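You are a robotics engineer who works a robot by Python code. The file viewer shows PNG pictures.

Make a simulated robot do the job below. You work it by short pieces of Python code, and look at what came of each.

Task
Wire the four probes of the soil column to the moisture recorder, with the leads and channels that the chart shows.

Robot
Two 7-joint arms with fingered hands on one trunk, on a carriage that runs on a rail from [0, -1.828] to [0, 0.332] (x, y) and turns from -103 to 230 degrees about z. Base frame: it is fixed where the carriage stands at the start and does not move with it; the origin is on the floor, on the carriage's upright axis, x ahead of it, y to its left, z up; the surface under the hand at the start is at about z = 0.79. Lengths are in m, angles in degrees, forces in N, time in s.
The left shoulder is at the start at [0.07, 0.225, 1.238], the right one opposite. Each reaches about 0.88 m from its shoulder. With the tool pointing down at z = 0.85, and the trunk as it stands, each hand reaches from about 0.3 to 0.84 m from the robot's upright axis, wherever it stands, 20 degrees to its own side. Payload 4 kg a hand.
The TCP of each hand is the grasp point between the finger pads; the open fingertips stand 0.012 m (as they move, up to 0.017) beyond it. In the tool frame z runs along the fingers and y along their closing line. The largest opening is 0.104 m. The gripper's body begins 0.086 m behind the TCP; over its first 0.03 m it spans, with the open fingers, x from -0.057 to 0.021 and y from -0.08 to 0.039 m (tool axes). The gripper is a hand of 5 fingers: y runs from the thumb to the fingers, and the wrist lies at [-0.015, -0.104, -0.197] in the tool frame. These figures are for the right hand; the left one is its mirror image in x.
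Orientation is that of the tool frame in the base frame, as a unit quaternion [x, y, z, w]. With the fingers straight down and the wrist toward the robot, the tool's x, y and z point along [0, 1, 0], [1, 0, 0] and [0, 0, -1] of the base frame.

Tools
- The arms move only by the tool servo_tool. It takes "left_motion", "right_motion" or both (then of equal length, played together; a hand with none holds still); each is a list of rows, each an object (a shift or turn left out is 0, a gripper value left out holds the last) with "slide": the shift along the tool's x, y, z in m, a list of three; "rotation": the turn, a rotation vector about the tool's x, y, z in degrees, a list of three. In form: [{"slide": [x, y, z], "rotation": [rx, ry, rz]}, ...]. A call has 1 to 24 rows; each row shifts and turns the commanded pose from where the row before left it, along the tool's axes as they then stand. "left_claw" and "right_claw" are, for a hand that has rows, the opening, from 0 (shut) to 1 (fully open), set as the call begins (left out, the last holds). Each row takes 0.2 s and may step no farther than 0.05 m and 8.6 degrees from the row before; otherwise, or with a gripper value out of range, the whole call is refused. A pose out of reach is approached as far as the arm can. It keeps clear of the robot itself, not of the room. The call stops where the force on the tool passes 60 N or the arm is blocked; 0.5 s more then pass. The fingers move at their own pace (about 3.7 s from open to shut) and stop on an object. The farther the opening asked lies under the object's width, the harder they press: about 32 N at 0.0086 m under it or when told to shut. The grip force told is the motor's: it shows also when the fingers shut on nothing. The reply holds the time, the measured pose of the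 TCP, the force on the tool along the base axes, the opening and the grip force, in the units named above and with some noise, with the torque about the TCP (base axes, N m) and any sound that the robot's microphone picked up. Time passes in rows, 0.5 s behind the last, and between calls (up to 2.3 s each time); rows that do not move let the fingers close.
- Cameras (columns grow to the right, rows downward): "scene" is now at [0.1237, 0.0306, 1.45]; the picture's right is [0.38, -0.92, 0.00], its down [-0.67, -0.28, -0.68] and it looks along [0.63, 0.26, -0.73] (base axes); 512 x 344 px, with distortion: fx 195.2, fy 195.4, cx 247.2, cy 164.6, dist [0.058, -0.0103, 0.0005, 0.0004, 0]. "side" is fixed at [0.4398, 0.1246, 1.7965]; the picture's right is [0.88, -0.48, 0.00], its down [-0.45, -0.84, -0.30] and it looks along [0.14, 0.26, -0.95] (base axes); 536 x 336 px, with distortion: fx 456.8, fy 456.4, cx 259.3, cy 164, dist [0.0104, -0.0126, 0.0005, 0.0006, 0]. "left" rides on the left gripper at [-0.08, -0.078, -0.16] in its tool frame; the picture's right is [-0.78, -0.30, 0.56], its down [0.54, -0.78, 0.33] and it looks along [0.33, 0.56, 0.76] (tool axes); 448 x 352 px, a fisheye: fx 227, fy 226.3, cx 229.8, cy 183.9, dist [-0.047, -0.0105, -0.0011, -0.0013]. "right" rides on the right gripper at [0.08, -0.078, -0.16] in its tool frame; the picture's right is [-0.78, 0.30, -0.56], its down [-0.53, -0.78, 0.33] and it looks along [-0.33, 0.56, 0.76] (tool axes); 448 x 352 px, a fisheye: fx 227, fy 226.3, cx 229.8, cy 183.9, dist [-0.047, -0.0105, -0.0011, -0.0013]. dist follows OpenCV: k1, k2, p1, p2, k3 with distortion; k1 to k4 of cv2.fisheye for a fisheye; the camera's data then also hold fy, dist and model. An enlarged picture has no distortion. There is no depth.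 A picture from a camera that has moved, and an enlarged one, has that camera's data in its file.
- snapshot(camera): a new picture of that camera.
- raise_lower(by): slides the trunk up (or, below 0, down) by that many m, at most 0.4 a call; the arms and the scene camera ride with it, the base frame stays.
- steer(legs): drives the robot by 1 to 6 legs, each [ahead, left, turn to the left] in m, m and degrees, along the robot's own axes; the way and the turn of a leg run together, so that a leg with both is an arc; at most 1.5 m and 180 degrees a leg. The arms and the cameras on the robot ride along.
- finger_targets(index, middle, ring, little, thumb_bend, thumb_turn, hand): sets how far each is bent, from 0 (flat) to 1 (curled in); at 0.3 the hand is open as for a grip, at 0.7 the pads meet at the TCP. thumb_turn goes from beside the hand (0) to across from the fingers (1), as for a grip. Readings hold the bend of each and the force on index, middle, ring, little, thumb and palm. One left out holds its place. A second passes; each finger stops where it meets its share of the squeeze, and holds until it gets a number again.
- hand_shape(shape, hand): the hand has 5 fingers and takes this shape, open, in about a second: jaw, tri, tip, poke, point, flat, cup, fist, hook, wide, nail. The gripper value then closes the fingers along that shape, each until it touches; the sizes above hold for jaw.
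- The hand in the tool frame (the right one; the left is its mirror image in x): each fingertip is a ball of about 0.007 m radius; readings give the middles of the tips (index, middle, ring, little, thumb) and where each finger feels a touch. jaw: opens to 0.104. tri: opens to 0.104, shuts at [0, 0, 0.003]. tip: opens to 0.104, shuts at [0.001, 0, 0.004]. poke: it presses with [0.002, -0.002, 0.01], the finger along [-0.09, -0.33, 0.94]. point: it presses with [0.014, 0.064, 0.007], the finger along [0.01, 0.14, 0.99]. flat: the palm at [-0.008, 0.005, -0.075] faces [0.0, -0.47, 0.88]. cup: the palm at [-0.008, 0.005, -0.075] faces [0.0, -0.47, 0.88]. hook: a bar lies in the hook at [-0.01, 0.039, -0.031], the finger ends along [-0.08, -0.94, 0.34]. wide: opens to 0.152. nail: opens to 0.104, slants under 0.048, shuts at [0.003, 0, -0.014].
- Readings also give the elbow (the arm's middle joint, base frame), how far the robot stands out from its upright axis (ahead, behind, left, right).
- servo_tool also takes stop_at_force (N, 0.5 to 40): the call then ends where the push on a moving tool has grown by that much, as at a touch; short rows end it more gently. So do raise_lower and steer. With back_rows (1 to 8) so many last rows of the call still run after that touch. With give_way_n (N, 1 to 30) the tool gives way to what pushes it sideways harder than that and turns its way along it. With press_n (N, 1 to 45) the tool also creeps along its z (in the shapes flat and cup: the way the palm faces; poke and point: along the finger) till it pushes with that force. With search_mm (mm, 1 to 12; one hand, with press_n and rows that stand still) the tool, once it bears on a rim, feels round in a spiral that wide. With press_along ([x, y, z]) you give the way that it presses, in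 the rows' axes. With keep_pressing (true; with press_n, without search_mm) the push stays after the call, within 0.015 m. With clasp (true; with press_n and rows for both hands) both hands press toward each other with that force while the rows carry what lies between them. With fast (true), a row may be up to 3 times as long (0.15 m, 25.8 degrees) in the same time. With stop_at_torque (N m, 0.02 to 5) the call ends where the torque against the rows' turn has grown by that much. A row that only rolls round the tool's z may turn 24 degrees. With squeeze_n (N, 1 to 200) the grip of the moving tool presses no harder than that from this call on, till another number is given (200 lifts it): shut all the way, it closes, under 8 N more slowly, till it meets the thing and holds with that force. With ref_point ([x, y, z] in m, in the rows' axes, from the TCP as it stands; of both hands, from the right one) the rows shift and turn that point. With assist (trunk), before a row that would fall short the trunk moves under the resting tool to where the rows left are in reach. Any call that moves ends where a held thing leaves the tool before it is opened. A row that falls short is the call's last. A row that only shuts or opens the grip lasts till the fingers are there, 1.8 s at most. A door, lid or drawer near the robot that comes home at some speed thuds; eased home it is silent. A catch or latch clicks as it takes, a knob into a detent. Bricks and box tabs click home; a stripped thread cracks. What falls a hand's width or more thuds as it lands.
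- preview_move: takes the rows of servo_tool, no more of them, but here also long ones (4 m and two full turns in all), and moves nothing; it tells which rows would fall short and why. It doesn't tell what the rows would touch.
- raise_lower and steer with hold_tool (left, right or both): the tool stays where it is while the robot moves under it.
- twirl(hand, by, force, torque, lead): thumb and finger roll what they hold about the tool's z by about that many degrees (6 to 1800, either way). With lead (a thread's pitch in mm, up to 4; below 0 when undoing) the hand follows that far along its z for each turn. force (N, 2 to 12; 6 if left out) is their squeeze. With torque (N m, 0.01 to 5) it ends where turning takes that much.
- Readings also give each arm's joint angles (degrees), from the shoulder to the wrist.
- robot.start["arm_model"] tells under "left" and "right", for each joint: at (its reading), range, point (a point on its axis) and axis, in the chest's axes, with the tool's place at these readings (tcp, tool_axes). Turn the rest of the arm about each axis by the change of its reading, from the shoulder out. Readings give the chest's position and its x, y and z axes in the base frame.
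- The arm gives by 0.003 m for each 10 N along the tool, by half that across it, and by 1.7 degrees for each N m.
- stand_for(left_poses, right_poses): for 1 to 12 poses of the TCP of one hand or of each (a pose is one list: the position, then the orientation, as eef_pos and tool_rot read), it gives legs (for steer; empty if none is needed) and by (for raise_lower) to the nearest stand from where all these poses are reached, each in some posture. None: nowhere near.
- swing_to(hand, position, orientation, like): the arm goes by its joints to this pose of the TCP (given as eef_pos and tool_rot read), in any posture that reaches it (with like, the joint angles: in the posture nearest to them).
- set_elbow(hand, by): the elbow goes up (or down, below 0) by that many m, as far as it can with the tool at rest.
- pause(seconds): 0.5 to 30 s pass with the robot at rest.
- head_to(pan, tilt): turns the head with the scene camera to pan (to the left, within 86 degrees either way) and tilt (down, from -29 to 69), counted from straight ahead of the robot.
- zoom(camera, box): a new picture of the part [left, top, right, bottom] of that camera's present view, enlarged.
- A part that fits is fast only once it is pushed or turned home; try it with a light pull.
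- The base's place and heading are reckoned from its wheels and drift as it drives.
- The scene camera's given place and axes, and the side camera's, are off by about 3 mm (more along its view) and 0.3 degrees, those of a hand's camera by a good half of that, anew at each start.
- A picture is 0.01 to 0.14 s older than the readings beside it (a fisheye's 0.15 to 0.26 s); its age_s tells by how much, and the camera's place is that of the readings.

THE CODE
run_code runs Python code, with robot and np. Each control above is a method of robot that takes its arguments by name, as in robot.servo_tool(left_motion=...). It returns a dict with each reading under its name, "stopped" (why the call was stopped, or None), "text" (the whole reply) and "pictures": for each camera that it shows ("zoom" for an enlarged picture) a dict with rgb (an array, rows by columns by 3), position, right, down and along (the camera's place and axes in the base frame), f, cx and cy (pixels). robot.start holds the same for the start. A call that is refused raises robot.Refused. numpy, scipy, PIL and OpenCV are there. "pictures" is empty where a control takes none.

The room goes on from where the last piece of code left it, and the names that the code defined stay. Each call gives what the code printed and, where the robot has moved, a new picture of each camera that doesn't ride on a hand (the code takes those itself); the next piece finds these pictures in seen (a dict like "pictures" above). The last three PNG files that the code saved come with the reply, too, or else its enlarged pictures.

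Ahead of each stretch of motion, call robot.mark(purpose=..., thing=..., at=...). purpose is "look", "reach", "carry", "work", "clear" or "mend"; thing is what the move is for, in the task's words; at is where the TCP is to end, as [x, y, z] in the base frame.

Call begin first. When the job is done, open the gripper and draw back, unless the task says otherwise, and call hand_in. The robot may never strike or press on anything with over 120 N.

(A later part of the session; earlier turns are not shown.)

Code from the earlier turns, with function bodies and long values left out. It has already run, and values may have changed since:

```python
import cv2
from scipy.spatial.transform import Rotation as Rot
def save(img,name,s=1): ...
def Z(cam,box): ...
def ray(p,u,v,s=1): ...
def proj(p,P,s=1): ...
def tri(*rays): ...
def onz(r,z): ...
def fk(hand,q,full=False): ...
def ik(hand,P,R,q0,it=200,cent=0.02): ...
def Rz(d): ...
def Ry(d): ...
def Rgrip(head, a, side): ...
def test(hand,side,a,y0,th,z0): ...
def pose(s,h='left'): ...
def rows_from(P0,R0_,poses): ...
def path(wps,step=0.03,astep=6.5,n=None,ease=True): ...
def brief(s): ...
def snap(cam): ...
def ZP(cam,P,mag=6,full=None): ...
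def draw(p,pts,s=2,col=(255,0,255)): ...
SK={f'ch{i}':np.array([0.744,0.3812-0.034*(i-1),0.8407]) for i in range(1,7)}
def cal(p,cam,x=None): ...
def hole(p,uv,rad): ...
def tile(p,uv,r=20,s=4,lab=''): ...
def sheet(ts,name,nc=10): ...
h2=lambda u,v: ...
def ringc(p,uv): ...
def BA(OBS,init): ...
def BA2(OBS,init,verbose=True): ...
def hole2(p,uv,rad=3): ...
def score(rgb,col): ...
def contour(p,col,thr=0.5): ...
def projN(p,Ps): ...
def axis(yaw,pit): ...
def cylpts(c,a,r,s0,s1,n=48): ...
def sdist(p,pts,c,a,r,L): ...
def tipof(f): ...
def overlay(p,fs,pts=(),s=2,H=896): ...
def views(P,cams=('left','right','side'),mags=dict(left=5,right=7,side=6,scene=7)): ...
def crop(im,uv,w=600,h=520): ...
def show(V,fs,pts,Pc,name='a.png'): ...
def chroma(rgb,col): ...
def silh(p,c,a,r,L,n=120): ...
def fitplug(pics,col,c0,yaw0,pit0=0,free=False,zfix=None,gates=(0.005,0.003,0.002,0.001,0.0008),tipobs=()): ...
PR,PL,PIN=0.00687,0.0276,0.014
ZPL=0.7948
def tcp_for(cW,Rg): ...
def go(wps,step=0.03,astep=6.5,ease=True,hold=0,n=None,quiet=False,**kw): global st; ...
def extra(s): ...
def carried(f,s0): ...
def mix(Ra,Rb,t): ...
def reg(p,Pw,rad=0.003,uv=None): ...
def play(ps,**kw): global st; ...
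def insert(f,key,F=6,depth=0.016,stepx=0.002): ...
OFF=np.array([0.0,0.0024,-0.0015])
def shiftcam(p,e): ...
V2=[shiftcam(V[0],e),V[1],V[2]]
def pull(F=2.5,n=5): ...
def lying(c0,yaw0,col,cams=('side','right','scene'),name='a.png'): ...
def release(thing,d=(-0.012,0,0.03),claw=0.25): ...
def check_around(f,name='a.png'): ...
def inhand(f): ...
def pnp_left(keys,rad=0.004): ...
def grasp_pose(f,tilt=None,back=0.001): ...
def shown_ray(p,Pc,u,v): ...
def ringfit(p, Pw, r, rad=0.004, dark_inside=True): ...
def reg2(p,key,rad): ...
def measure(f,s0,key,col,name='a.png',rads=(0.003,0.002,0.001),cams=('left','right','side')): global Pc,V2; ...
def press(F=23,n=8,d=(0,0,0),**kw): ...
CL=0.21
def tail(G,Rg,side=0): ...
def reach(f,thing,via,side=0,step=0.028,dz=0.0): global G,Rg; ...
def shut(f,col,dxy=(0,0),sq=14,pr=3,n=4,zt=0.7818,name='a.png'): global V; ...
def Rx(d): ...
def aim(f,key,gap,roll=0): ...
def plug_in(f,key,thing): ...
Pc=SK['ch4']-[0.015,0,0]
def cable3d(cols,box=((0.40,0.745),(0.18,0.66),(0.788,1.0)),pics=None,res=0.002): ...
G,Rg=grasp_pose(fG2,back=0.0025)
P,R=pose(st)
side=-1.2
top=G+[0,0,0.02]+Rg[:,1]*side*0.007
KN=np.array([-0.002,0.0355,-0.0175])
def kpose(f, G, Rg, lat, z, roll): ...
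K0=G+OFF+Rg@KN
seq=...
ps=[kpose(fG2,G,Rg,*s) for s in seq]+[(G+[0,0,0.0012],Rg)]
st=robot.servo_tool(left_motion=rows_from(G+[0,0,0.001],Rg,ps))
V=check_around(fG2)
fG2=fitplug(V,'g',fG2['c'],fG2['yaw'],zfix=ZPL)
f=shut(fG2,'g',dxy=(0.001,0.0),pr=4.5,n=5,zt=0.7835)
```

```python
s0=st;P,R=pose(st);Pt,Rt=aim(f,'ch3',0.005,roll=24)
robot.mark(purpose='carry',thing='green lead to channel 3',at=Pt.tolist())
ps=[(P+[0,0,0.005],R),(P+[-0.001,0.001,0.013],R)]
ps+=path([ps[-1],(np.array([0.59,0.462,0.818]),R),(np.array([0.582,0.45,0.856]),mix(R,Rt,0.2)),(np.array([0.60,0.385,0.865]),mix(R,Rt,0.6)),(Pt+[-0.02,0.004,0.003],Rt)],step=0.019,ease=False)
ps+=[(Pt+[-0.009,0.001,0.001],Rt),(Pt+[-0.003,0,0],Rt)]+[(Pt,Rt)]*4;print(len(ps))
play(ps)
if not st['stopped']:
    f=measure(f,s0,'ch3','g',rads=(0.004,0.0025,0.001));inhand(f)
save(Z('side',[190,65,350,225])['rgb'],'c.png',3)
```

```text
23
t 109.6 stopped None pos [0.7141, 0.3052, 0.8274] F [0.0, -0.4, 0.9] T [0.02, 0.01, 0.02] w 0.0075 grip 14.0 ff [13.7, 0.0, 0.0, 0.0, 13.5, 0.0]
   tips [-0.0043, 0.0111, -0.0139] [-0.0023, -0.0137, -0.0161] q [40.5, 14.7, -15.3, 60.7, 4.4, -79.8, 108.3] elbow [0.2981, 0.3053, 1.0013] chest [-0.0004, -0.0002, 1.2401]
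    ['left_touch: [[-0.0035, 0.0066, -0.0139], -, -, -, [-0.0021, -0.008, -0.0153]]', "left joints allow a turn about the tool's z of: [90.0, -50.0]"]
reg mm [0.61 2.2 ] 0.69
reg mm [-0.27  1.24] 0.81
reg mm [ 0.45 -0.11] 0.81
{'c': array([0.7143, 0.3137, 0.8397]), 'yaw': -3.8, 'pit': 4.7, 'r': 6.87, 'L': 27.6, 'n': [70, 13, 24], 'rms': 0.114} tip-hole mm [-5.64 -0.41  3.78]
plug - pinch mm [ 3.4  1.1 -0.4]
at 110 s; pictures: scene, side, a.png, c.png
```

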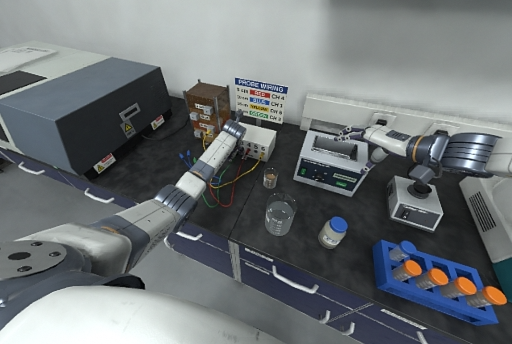

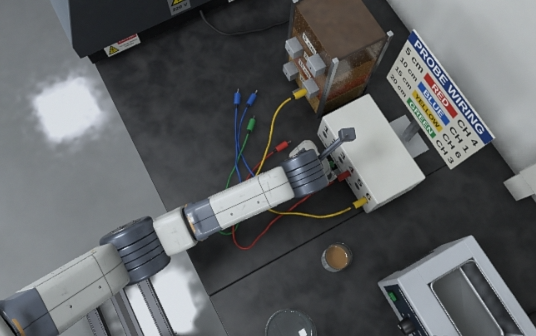

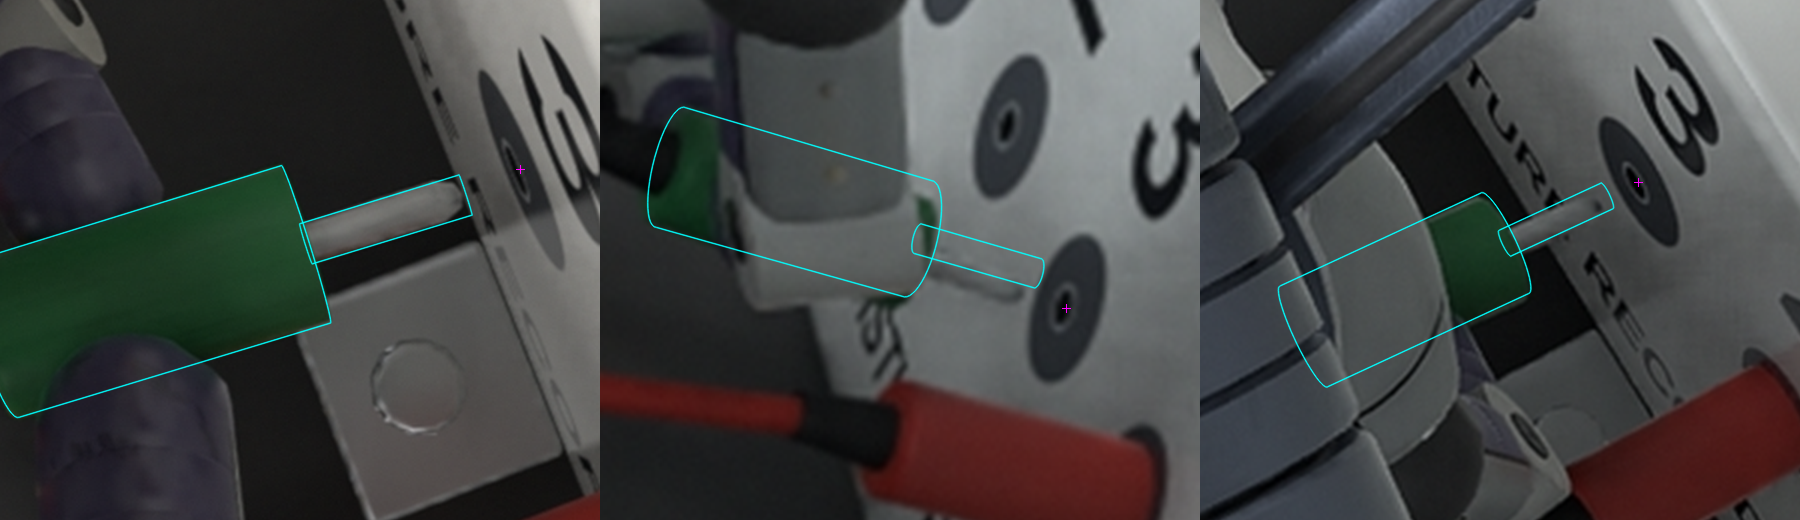

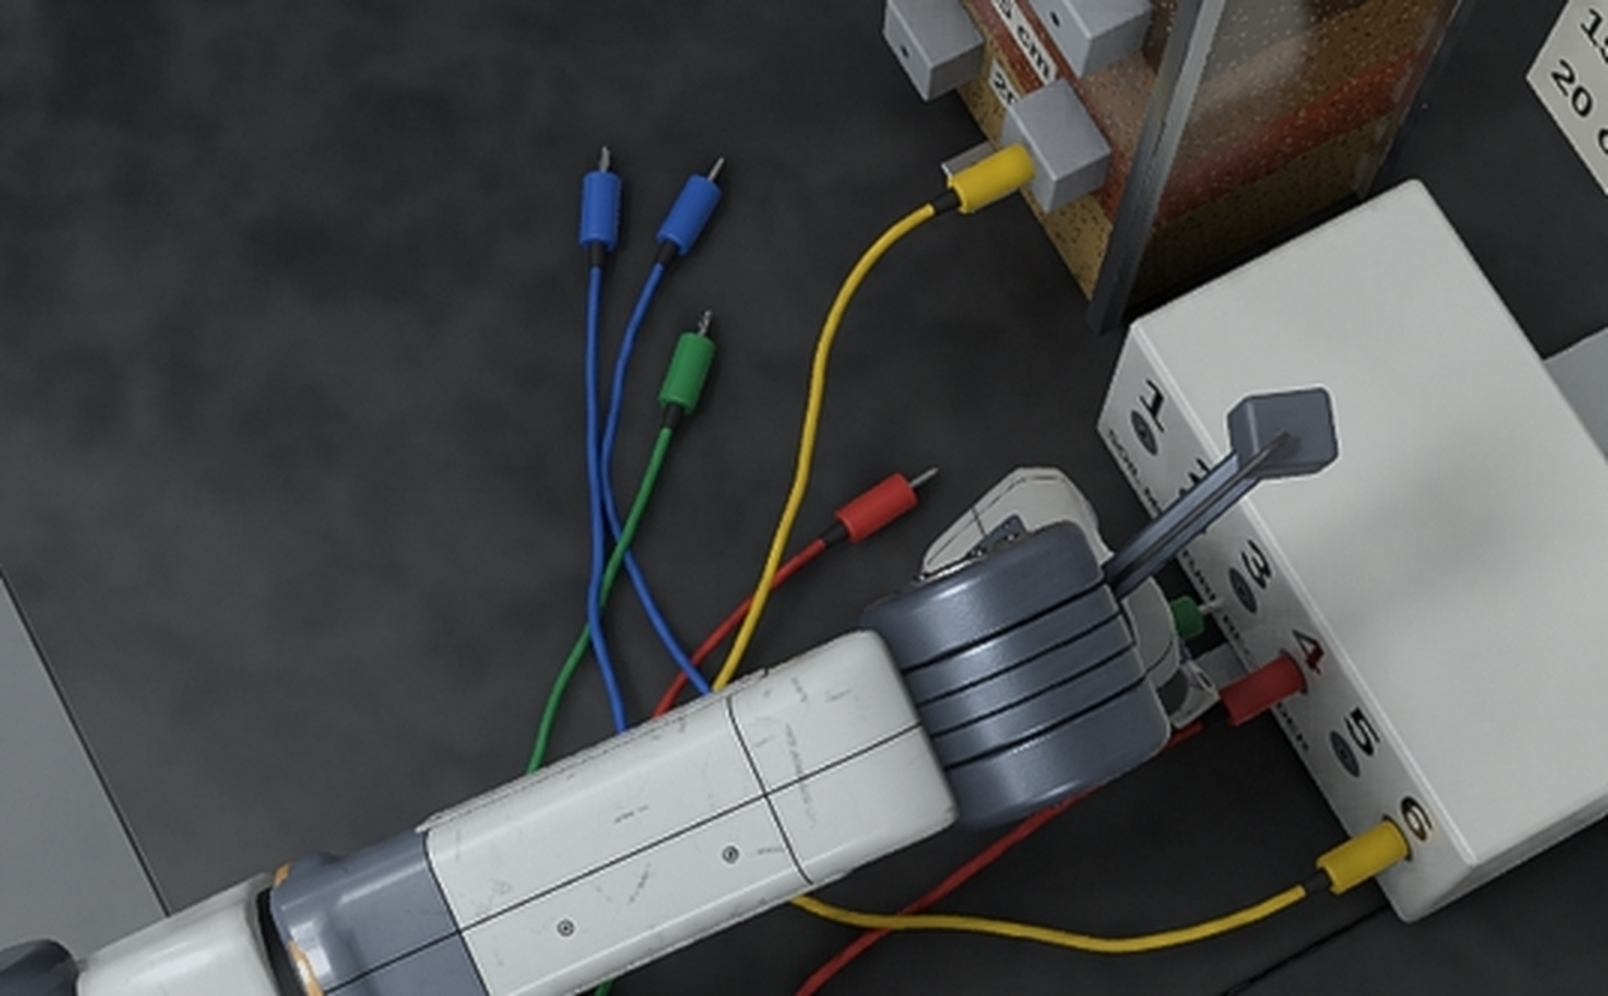

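```python
def closeups(V,Pw,name='a.png',pts=(),pxmm=22):
    global CU
    CU=[];out=[]
    for p in V:
        s=pxmm*1e3*((Pw-p['position'])@p['along'])/p['f'];uv=proj(p,Pw);Mx=np.array([[s,0,300-uv[0]*s],[0,s,260-uv[1]*s]]);CU.append((p,Mx))
        im=cv2.warpAffine(p['rgb'],Mx,(600,520),flags=cv2.INTER_CUBIC).astype(float);lo,hi=np.percentile(im,(1,99.5));im=np.clip((im-lo)/(hi-lo)*255,0,255).astype(np.uint8)
        for X in pts:
            u=Mx@np.r_[proj(p,X),1];cv2.drawMarker(im,(int(round(u[0])),int(round(u[1]))),(255,0,255),cv2.MARKER_CROSS,11,1)
        out.append(im)
    save(np.hstack(out),name)
def cu(u,v):
    p,Mx=CU[u//600];return p,(np.array([u%600,v])-Mx[:,2])/Mx[0,0]
closeups(V2,SK['ch3']-[0.008,0,0],pts=[tipof(f),SK['ch3']])
```

```text
at 110 s; pictures: a.png
```

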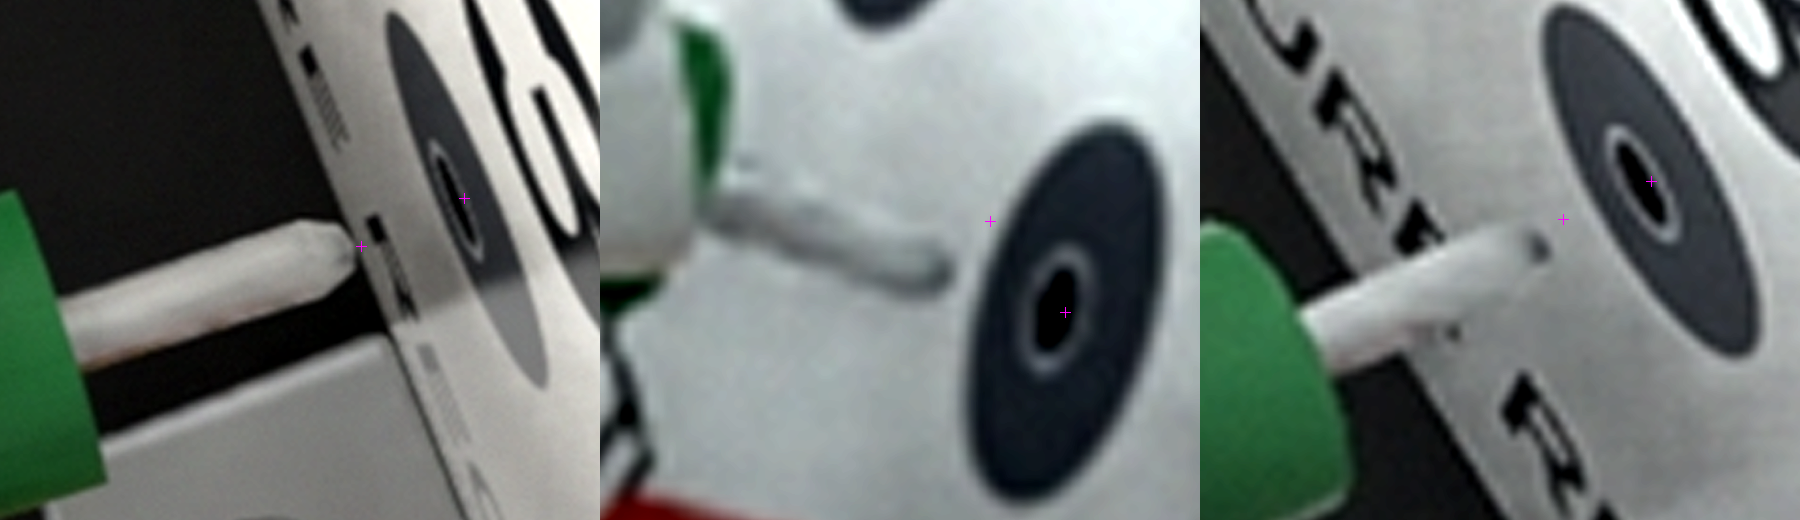

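```python
def refit(f,key,col,marks):
    tb=[cu(*m) for m in marks];T,e=tri(*[ray(p,*uv) for p,uv in tb]);print('tip-hole (marks)',((T-SK[key])*1e3).round(2),e)
    g=fitplug(V2,col,T-[0.0275,0,0],0,0,gates=(0.003,0.002,0.001,0.0008),tipobs=tb);print(g,((tipof(g)-SK[key])*1e3).round(2));show(V2,[g],[SK[key]],Pc);inhand(g);return g
f=refit(f,'ch3','g',[(359,247),(957,276),(1549,238)])
```

```text
tip-hole (marks) [-5.48 -0.31  0.29] [np.float64(0.18), np.float64(0.03), np.float64(0.15)]
{'c': array([0.7143, 0.3137, 0.8388]), 'yaw': -3.66, 'pit': -0.51, 'r': 6.87, 'L': 27.6, 'n': [71, 12, 24], 'rms': 0.134} [-5.52 -0.31  0.34]
plug - pinch mm [ 3.4  1.2 -1.3]
at 110 s; pictures: a.png
```

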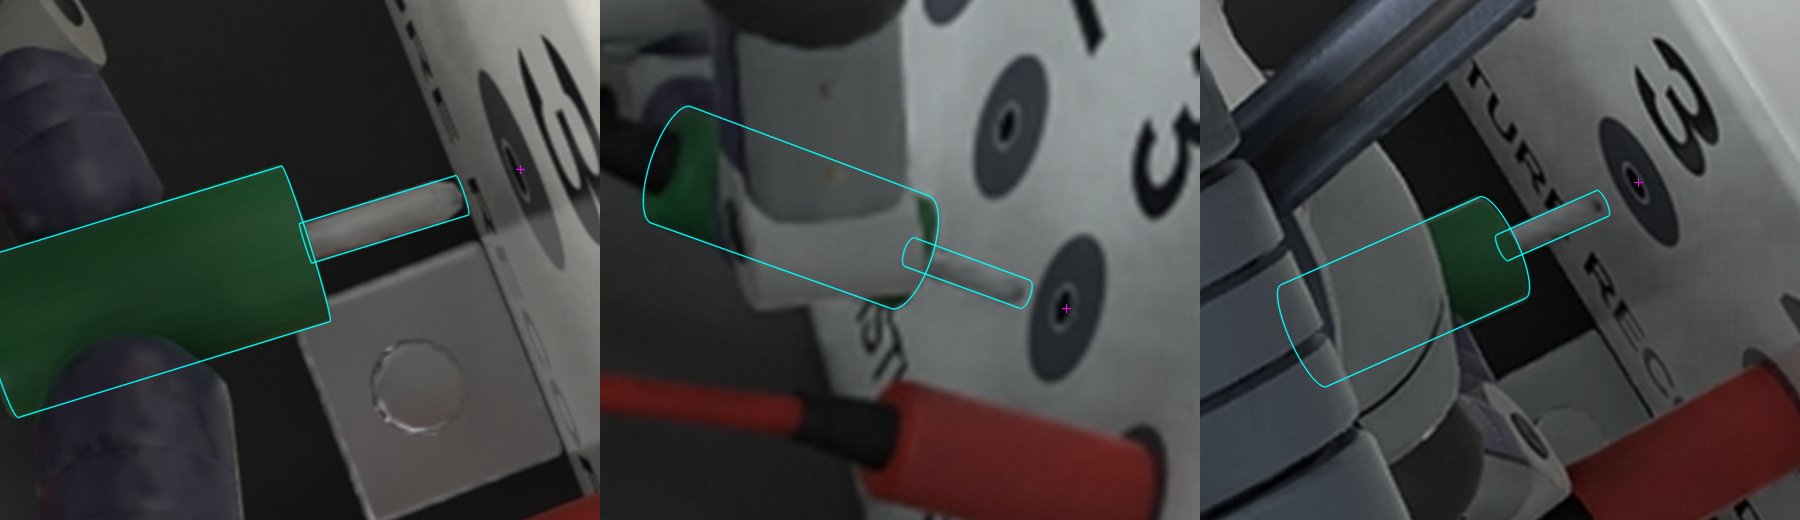

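```python
s0=st;ok=plug_in(f,'ch3','green plug into channel 3');print(ok)
if ok:pull(3,6)
Pc=SK['ch3']-[0.015,0,0];V=views(Pc);show(V,[],[SK['ch3']],Pc)
save(Z('right',[40,60,185,190])['rgb'],'b.png',3)
save(Z('side',[190,65,350,225])['rgb'],'c.png',3)
```

```text
t 110.9 stopped None pos [0.7234, 0.306, 0.8262] F [-0.6, -0.3, -0.3] T [-0.02, -0.04, 0.04] w 0.0075 grip 14.4 ff [14.0, 0.1, 0.1, 0.0, 13.9, 0.1]
   tips [-0.0043, 0.0111, -0.0139] [-0.0023, -0.0137, -0.0161] q [42.3, 13.3, -15.1, 57.4, 2.3, -79.0, 111.8] elbow [0.3102, 0.2982, 1.0073] chest [-0.0007, -0.0002, 1.2401]
    ['left_touch: [[-0.0035, 0.0057, -0.0134], -, -, -, [-0.0028, -0.0079, -0.0149]]', "left joints allow a turn about the tool's z of: [150.0, -40.0]"]
depth mm 3.777079705329367
t 111.8 stopped None pos [0.7255, 0.3049, 0.8265] F [-4.3, -0.2, -0.8] T [0.01, -0.01, 0.02] w 0.0066 grip 32.1 ff [28.8, 0.0, 0.0, 0.0, 28.4, 0.1]
   tips [-0.0038, 0.0084, -0.0143] [-0.0023, -0.0137, -0.0161] q [42.6, 13.1, -15.1, 56.6, 2.2, -78.5, 111.8] elbow [0.3106, 0.2985, 1.0077] chest [-0.0006, 0.0008, 1.2393]
    ['left_touch: [[-0.0044, 0.0057, -0.0136], -, -, -, [-0.0031, -0.0078, -0.014]]', "left joints allow a turn about the tool's z of: [150.0, -40.0]"]
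depth mm 5.877079705329358
t 113.8 stopped None pos [0.7324, 0.3057, 0.8263] F [-22.0, -1.4, 1.0] T [0.0, -0.24, 0.18] w 0.0068 grip 32.4 ff [30.5, 0.0, 0.0, 0.0, 33.1, 0.1]
   tips [-0.0038, 0.0084, -0.0143] [0.0016, -0.0113, -0.0161] q [45.1, 12.3, -15.3, 51.8, 1.8, -76.7, 111.8] elbow [0.3199, 0.2941, 1.0163] chest [-0.004, 0.0007, 1.2388]
    ['left_touch: [[-0.0029, 0.0059, -0.0143], -, -, -, [-0.0002, -0.0074, -0.0154]]', "left joints allow a turn about the tool's z of: [140.0, -30.0]"]
   moved mm [ 6.9  0.8 -0.2]
depth mm 12.777079705329374
False
at 114 s; pictures: scene, side, a.png, b.png, c.png
```

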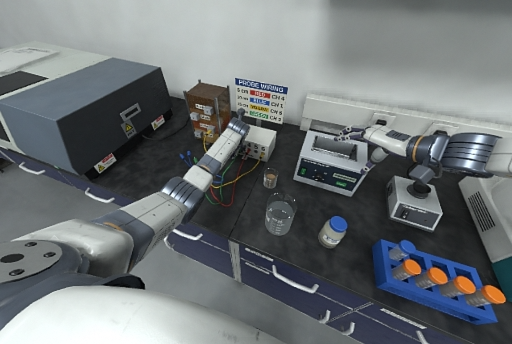

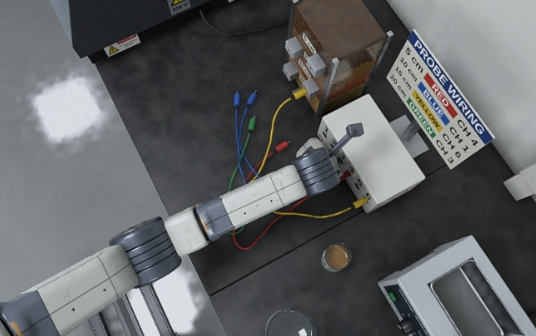

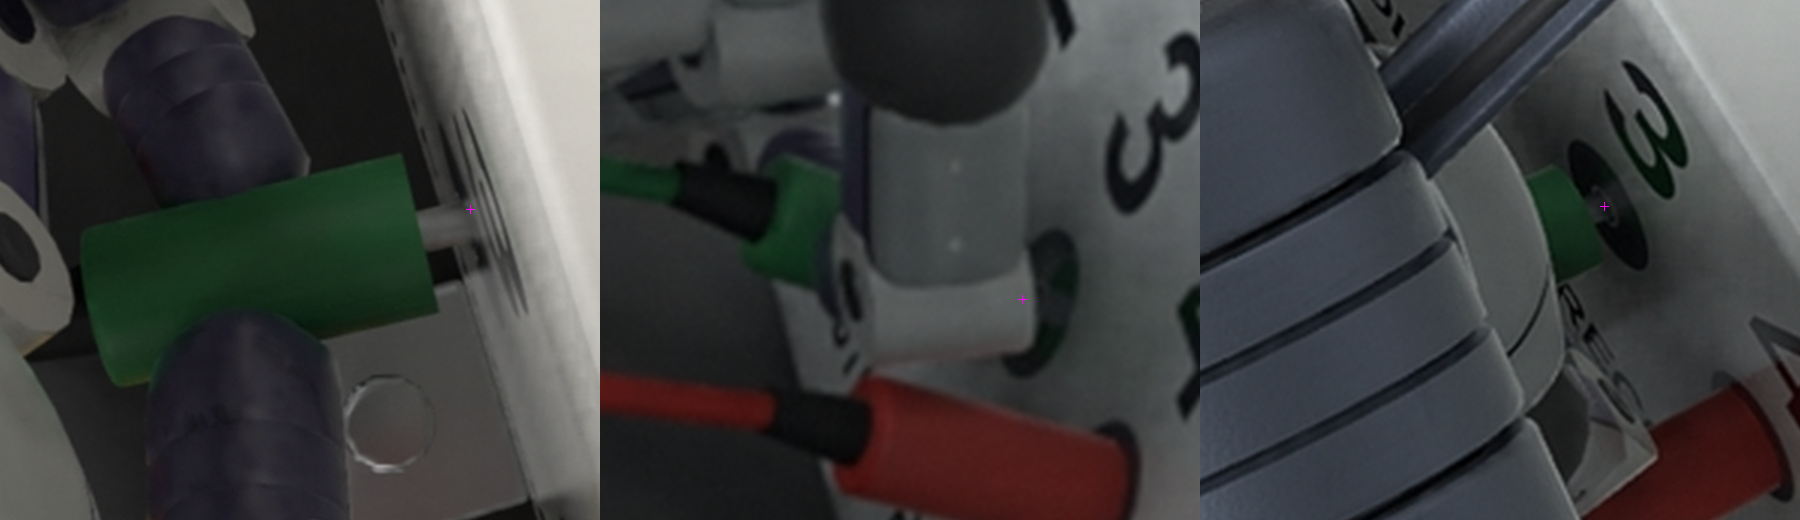

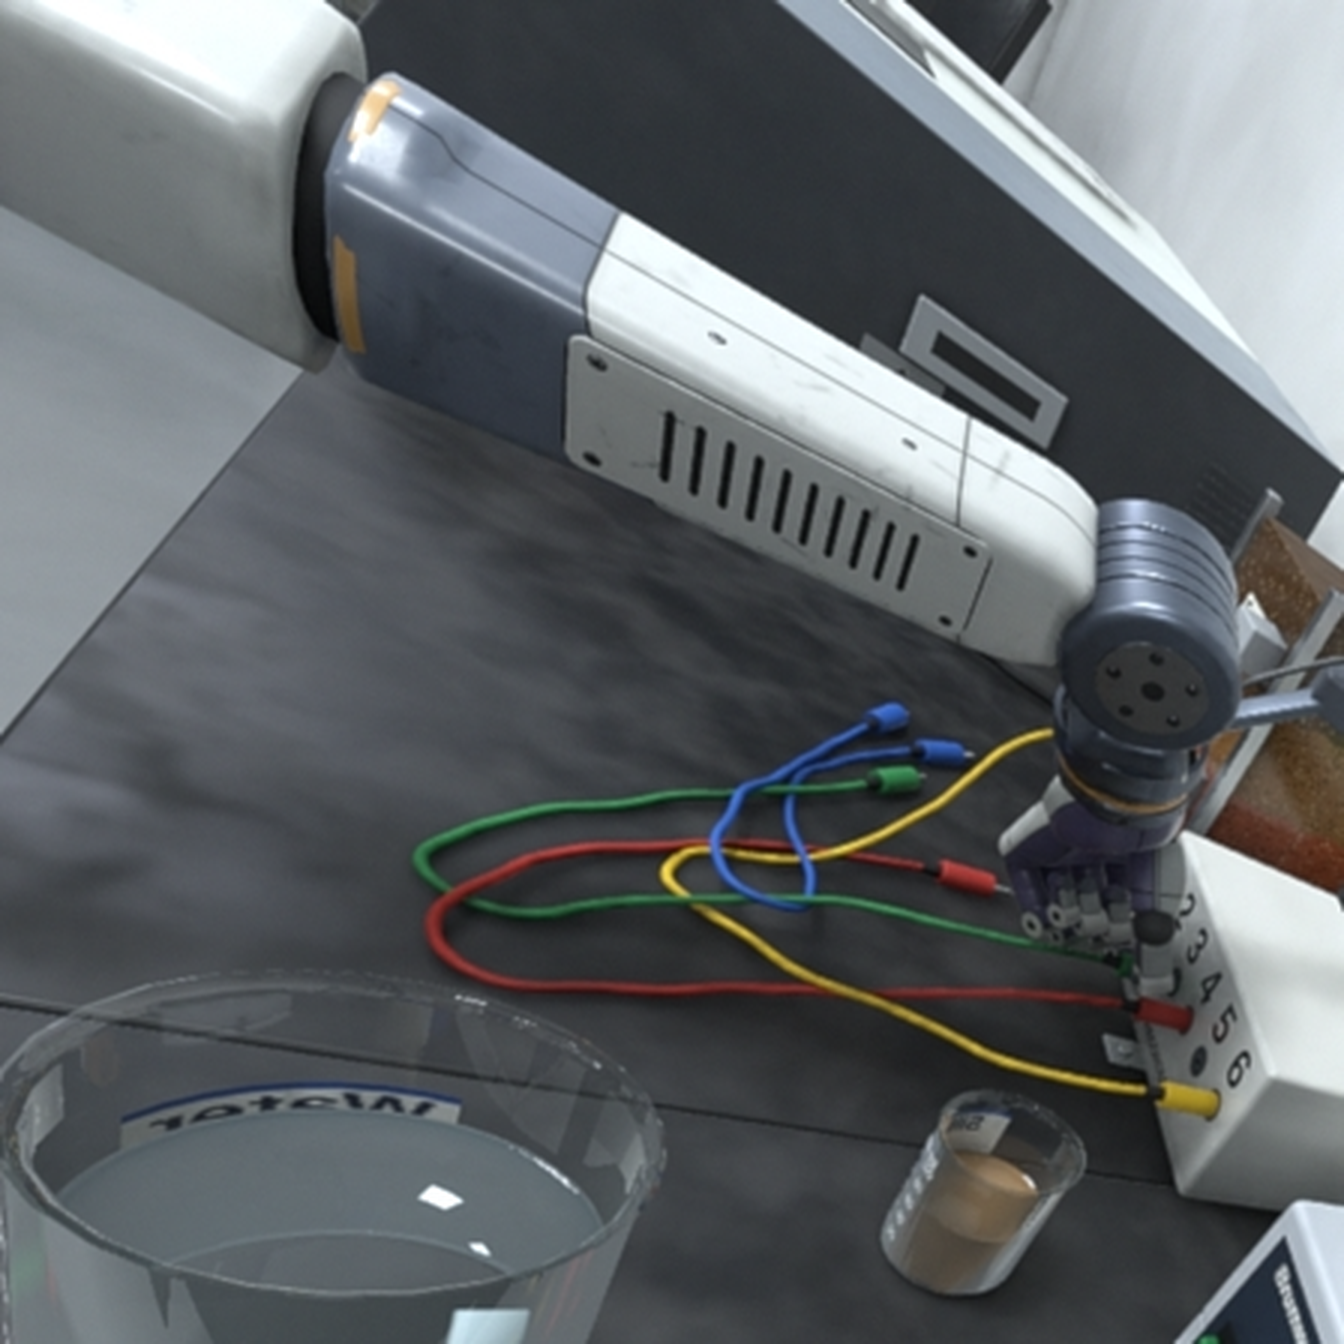

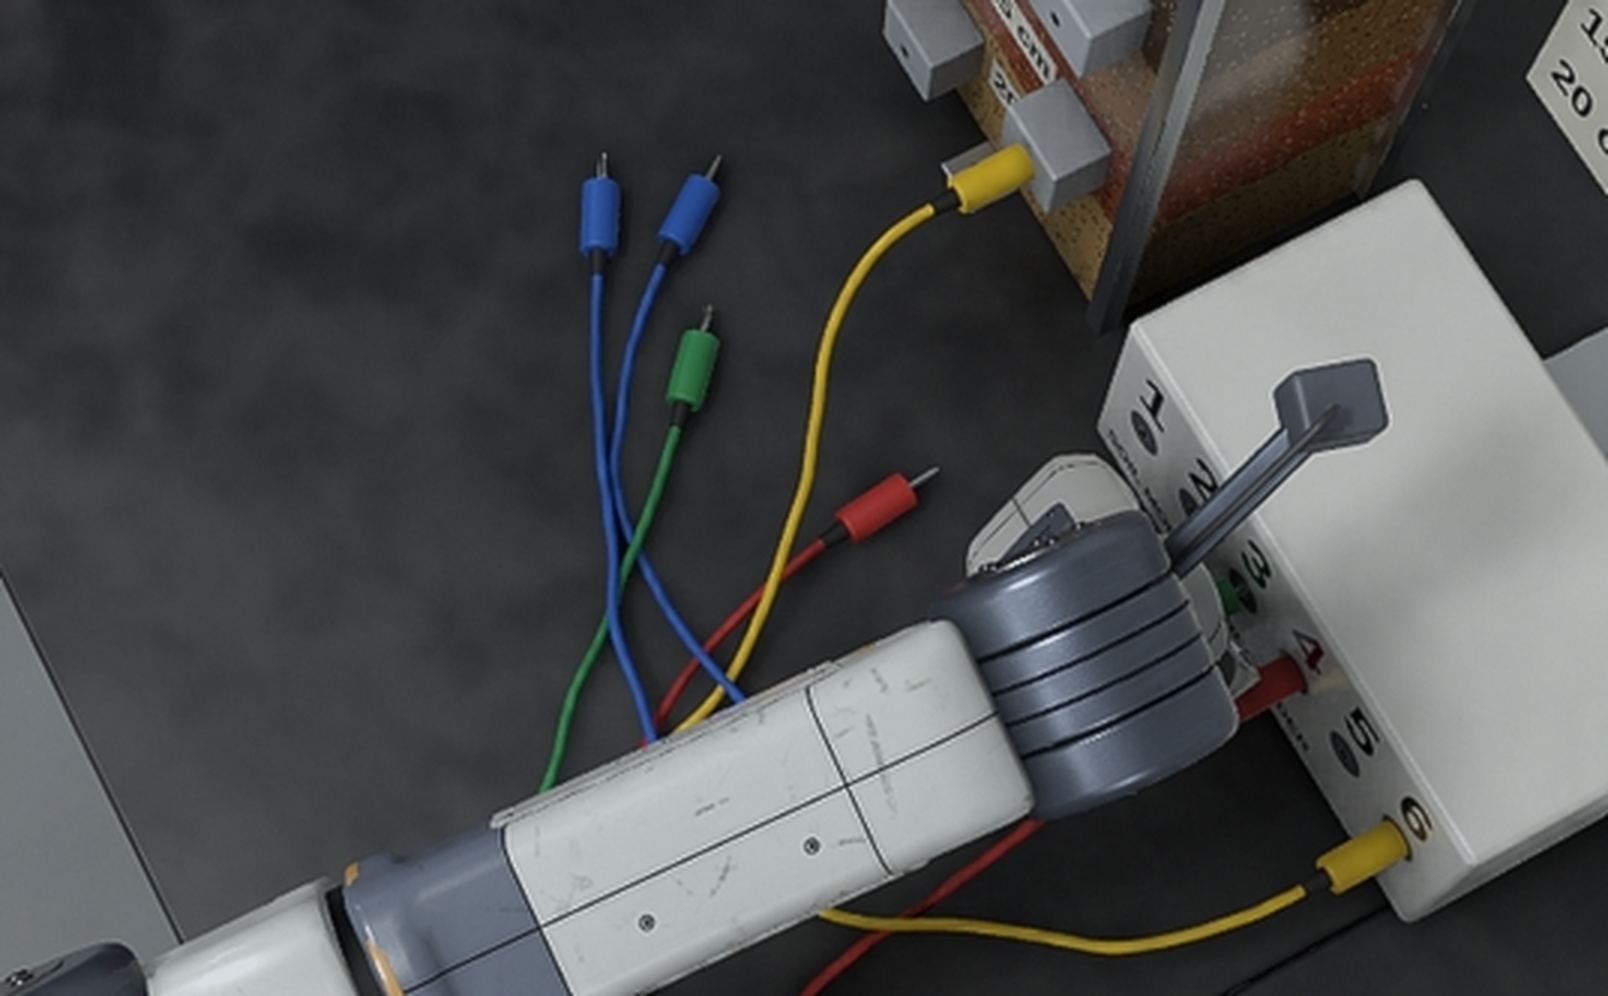

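```python
def cock(key,col,depth=0.009,name='a.png'):
    # sideways angle of a half-inserted plug, in the plane of the closing line, from the hand's own camera
    P,R=pose(st);c0=SK[key]-[PL/2+PIN-depth,0,0];p=views(c0,('left',))[0]
    g=fitplug([p],col,c0,0,0,zfix=c0[2],gates=(0.005,0.004,0.003,0.002,0.001));show([p],[g],[SK[key]],c0,name)
    return g
g=cock('ch3','g');print(g)
```

```text
{'c': array([0.7289, 0.3126, 0.8382]), 'yaw': -4.33, 'pit': -0.0, 'r': 6.87, 'L': 27.6, 'n': [33], 'rms': 0.051}
at 114 s; pictures: a.png
```

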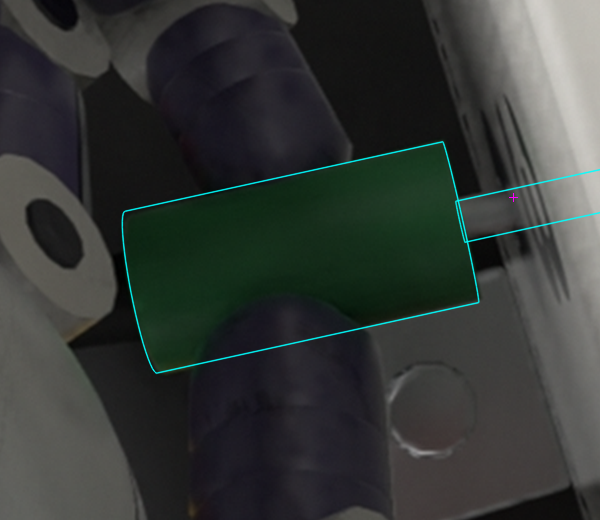

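```python
def press_turn(key,deg,F=23,n=6,k=2,up=(0,0,1.),lead=0):
    P,R=pose(st);H=SK[key]-OFF;ps=[]
    for i in range(n):
        D=Rot.from_rotvec(np.array(up)*np.radians(deg*np.clip((i+1-lead)/k,0,1))).as_matrix();ps.append((H+D@(P-H),D@R))
    play(ps,press_n=F,press_along=(mix(R,ps[-1][1],0.7).T@[1.,0,0]).tolist());print('   moved mm',((pose(st)[0]-P)*1e3).round(1));return 'snap' in st['text']
ok=press_turn('ch3',5.5,23,6,3)
if ok:pull(3,6)
V=views(Pc);show(V,[],[SK['ch3']],Pc)
```

```text
t 115.4 stopped None pos [0.738, 0.3061, 0.8263] F [-21.6, -1.3, 1.7] T [-0.02, -0.24, 0.13] w 0.0062 grip 32.3 ff [31.6, 0.0, 0.1, 0.0, 32.7, 0.0]
   tips [-0.0038, 0.0084, -0.0143] [0.0022, -0.0121, -0.0164] q [47.0, 10.5, -15.4, 48.3, -1.4, -77.3, 117.7] elbow [0.3286, 0.2804, 1.0258] chest [-0.0042, 0.0007, 1.2388]
    ['left_touch: [[-0.002, 0.0059, -0.0144], -, -, -, [-0.0004, -0.0072, -0.0146]]', "left joints allow a turn about the tool's z of: [150.0, -30.0]", 'heard: snap']
   moved mm [5.6 0.4 0. ]
t 116.9 stopped None pos [0.7346, 0.3054, 0.827] F [4.8, 0.8, -1.1] T [-0.03, 0.09, -0.09] w 0.0049 grip 32.0 ff [31.2, 0.1, 0.0, 0.0, 30.0, 0.0]
   tips [-0.0033, 0.0097, -0.0126] [-0.0018, -0.012, -0.0154] q [45.0, 11.1, -15.0, 52.5, -1.2, -78.9, 117.3] elbow [0.3198, 0.2869, 1.0132] chest [0.0001, 0.0003, 1.2389]
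    ['left_touch: [[-0.0029, 0.0059, -0.0137], -, -, -, [-0.0022, -0.0086, -0.014]]', "left joints allow a turn about the tool's z of: [160.0, -40.0]"]
   moved mm [-3.4 -0.7  0.7]
at 117 s; pictures: scene, side, a.png
```

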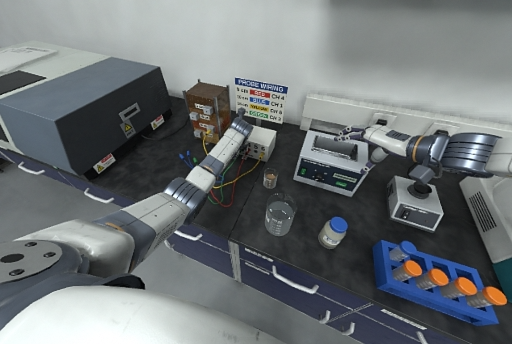

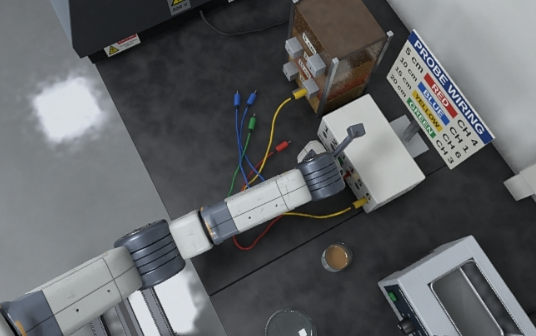

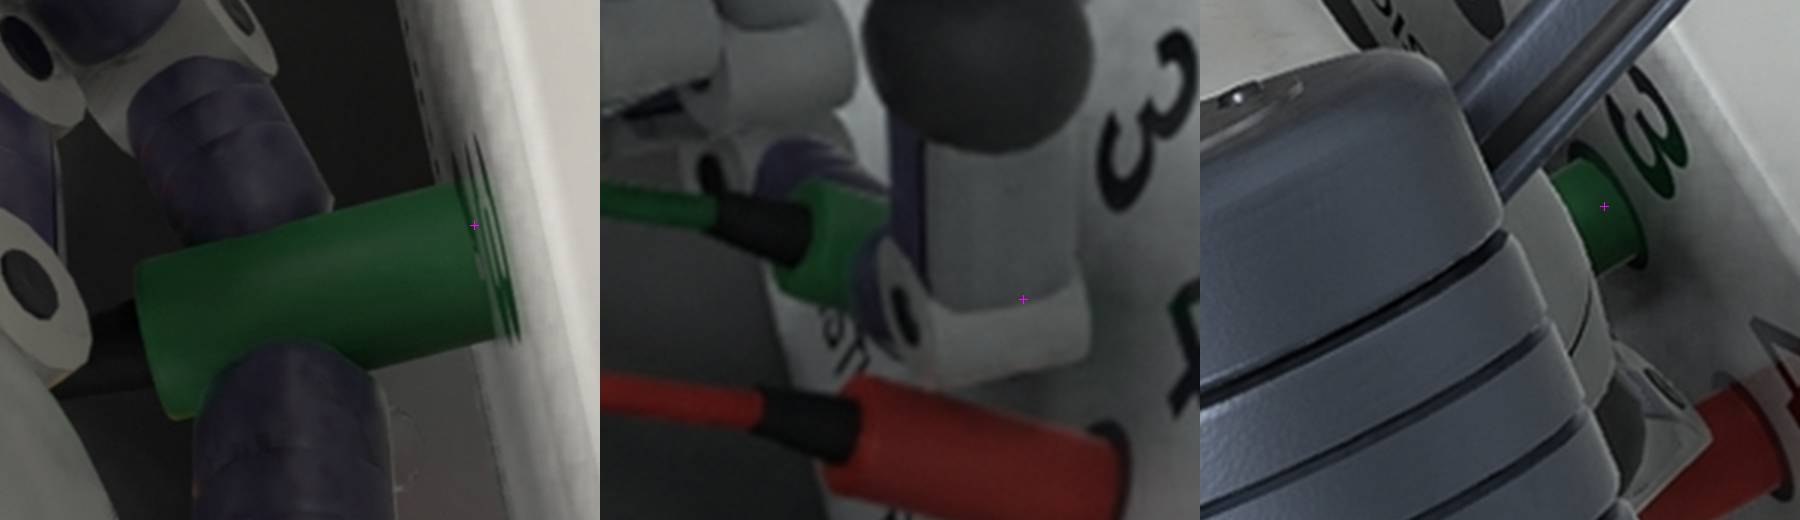

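```python
zz=cal(Z('side',[190,65,350,225]),'side');save(zz['rgb'],'c.png',3)
def guess(p,c,t,s=3):
    C=onz(ray(p,*c,s),ZPL);T=onz(ray(p,*t,s),ZPL);return C,np.degrees(np.arctan2(*(T-C)[[1,0]]))
fB1=lying(*guess(zz,(600,216),(603,154)),'b',name='a.png');fB2=lying(*guess(zz,(690,213),(719,157)),'b',name='a.png')
fG1=lying(*guess(zz,(693,370),(709,307)),'g',name='a.png');fR1=lying(*guess(zz,(875,507),(937,470)),'r',name='a.png')
save(Z('right',[70,80,170,170])['rgb'],'b.png',3);save(Z('scene',[160,110,260,215])['rgb'],'a.png',3)
def rel(fa,fb): return (Rz(-fa['yaw'])@(fb['c']-fa['c'])*1e3).round(1)[:2],round(fb['yaw']-fa['yaw'])
print('from B2: B1',rel(fB2,fB1),'G1',rel(fB2,fG1));print('from B1: B2',rel(fB1,fB2),'G1',rel(fB1,fG1));print('from G1: B2',rel(fG1,fB2),'B1',rel(fG1,fB1))
for n,ff in (('B1',fB1),('B2',fB2),('G1',fG1)):
    G_,R_=grasp_pose(ff);q,e,pts=ik('left',G_-st['chest position'],R_,st['left_joint angles']);print(n,q.round(0),round(e,4),pts[5]+st['chest position'],'cam',G_+R_@[-0.08,-0.078,-0.16])
    P,R=pose(st);print(robot.preview_move(left_motion=rows_from(P,R,[(G_,R_)]))['text'].split('\n')[:-1])
```

```text
{'c': array([0.6211, 0.5677, 0.7948]), 'yaw': 60.68, 'pit': 0.0, 'r': 6.87, 'L': 27.6, 'n': [109, 100, 107], 'rms': 0.162}
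{'c': array([0.6523, 0.5534, 0.7948]), 'yaw': 36.72, 'pit': 0.0, 'r': 6.87, 'L': 27.6, 'n': [109, 105, 106], 'rms': 0.191}
{'c': array([0.624 , 0.4959, 0.7948]), 'yaw': 49.07, 'pit': 0.0, 'r': 6.87, 'L': 27.6, 'n': [109, 92, 101], 'rms': 0.189}
{'c': array([0.6577, 0.4132, 0.7948]), 'yaw': 5.97, 'pit': -0.0, 'r': 6.87, 'L': 27.6, 'n': [109, 109, 0], 'rms': 0.176}
from B2: B1 (array([-16.5,  30.1]), 24) G1 (array([-57.1, -29.1]), 12)
from B1: B2 (array([  2.8, -34.2]), -24) G1 (array([-61.2, -37.6]), -12)
from G1: B2 (array([62. , 16.2]), -12) B1 (array([52.4, 49.2]), 12)
B1 [ 58.  19. -12.  13. -20. -85. 150.] 0.0254 [0.6383 0.4249 0.9662] cam [0.6921 0.5344 0.9609]
['left hand would fall short: row 1 (row 1: the arm is stretched; short by 0.05 m and 10.0 degrees; the last pose is in reach with the trunk moved by -0.1 m; with assist the robot looks for a place from which the rows are in reach)']
B2 [ 60.  17. -16.   7. -23. -68. 137.] 0.0011 [0.6375 0.4116 0.9549] cam [0.7047 0.494  0.9609]
['every row is in reach']
G1 [ 50.  12.  -1.  28. -34. -88. 143.] 0.0 [0.6404 0.3547 0.9546] cam [0.6873 0.449  0.9609]
['every row is in reach']
at 117 s; pictures: scene, side, c.png, b.png, a.png
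```

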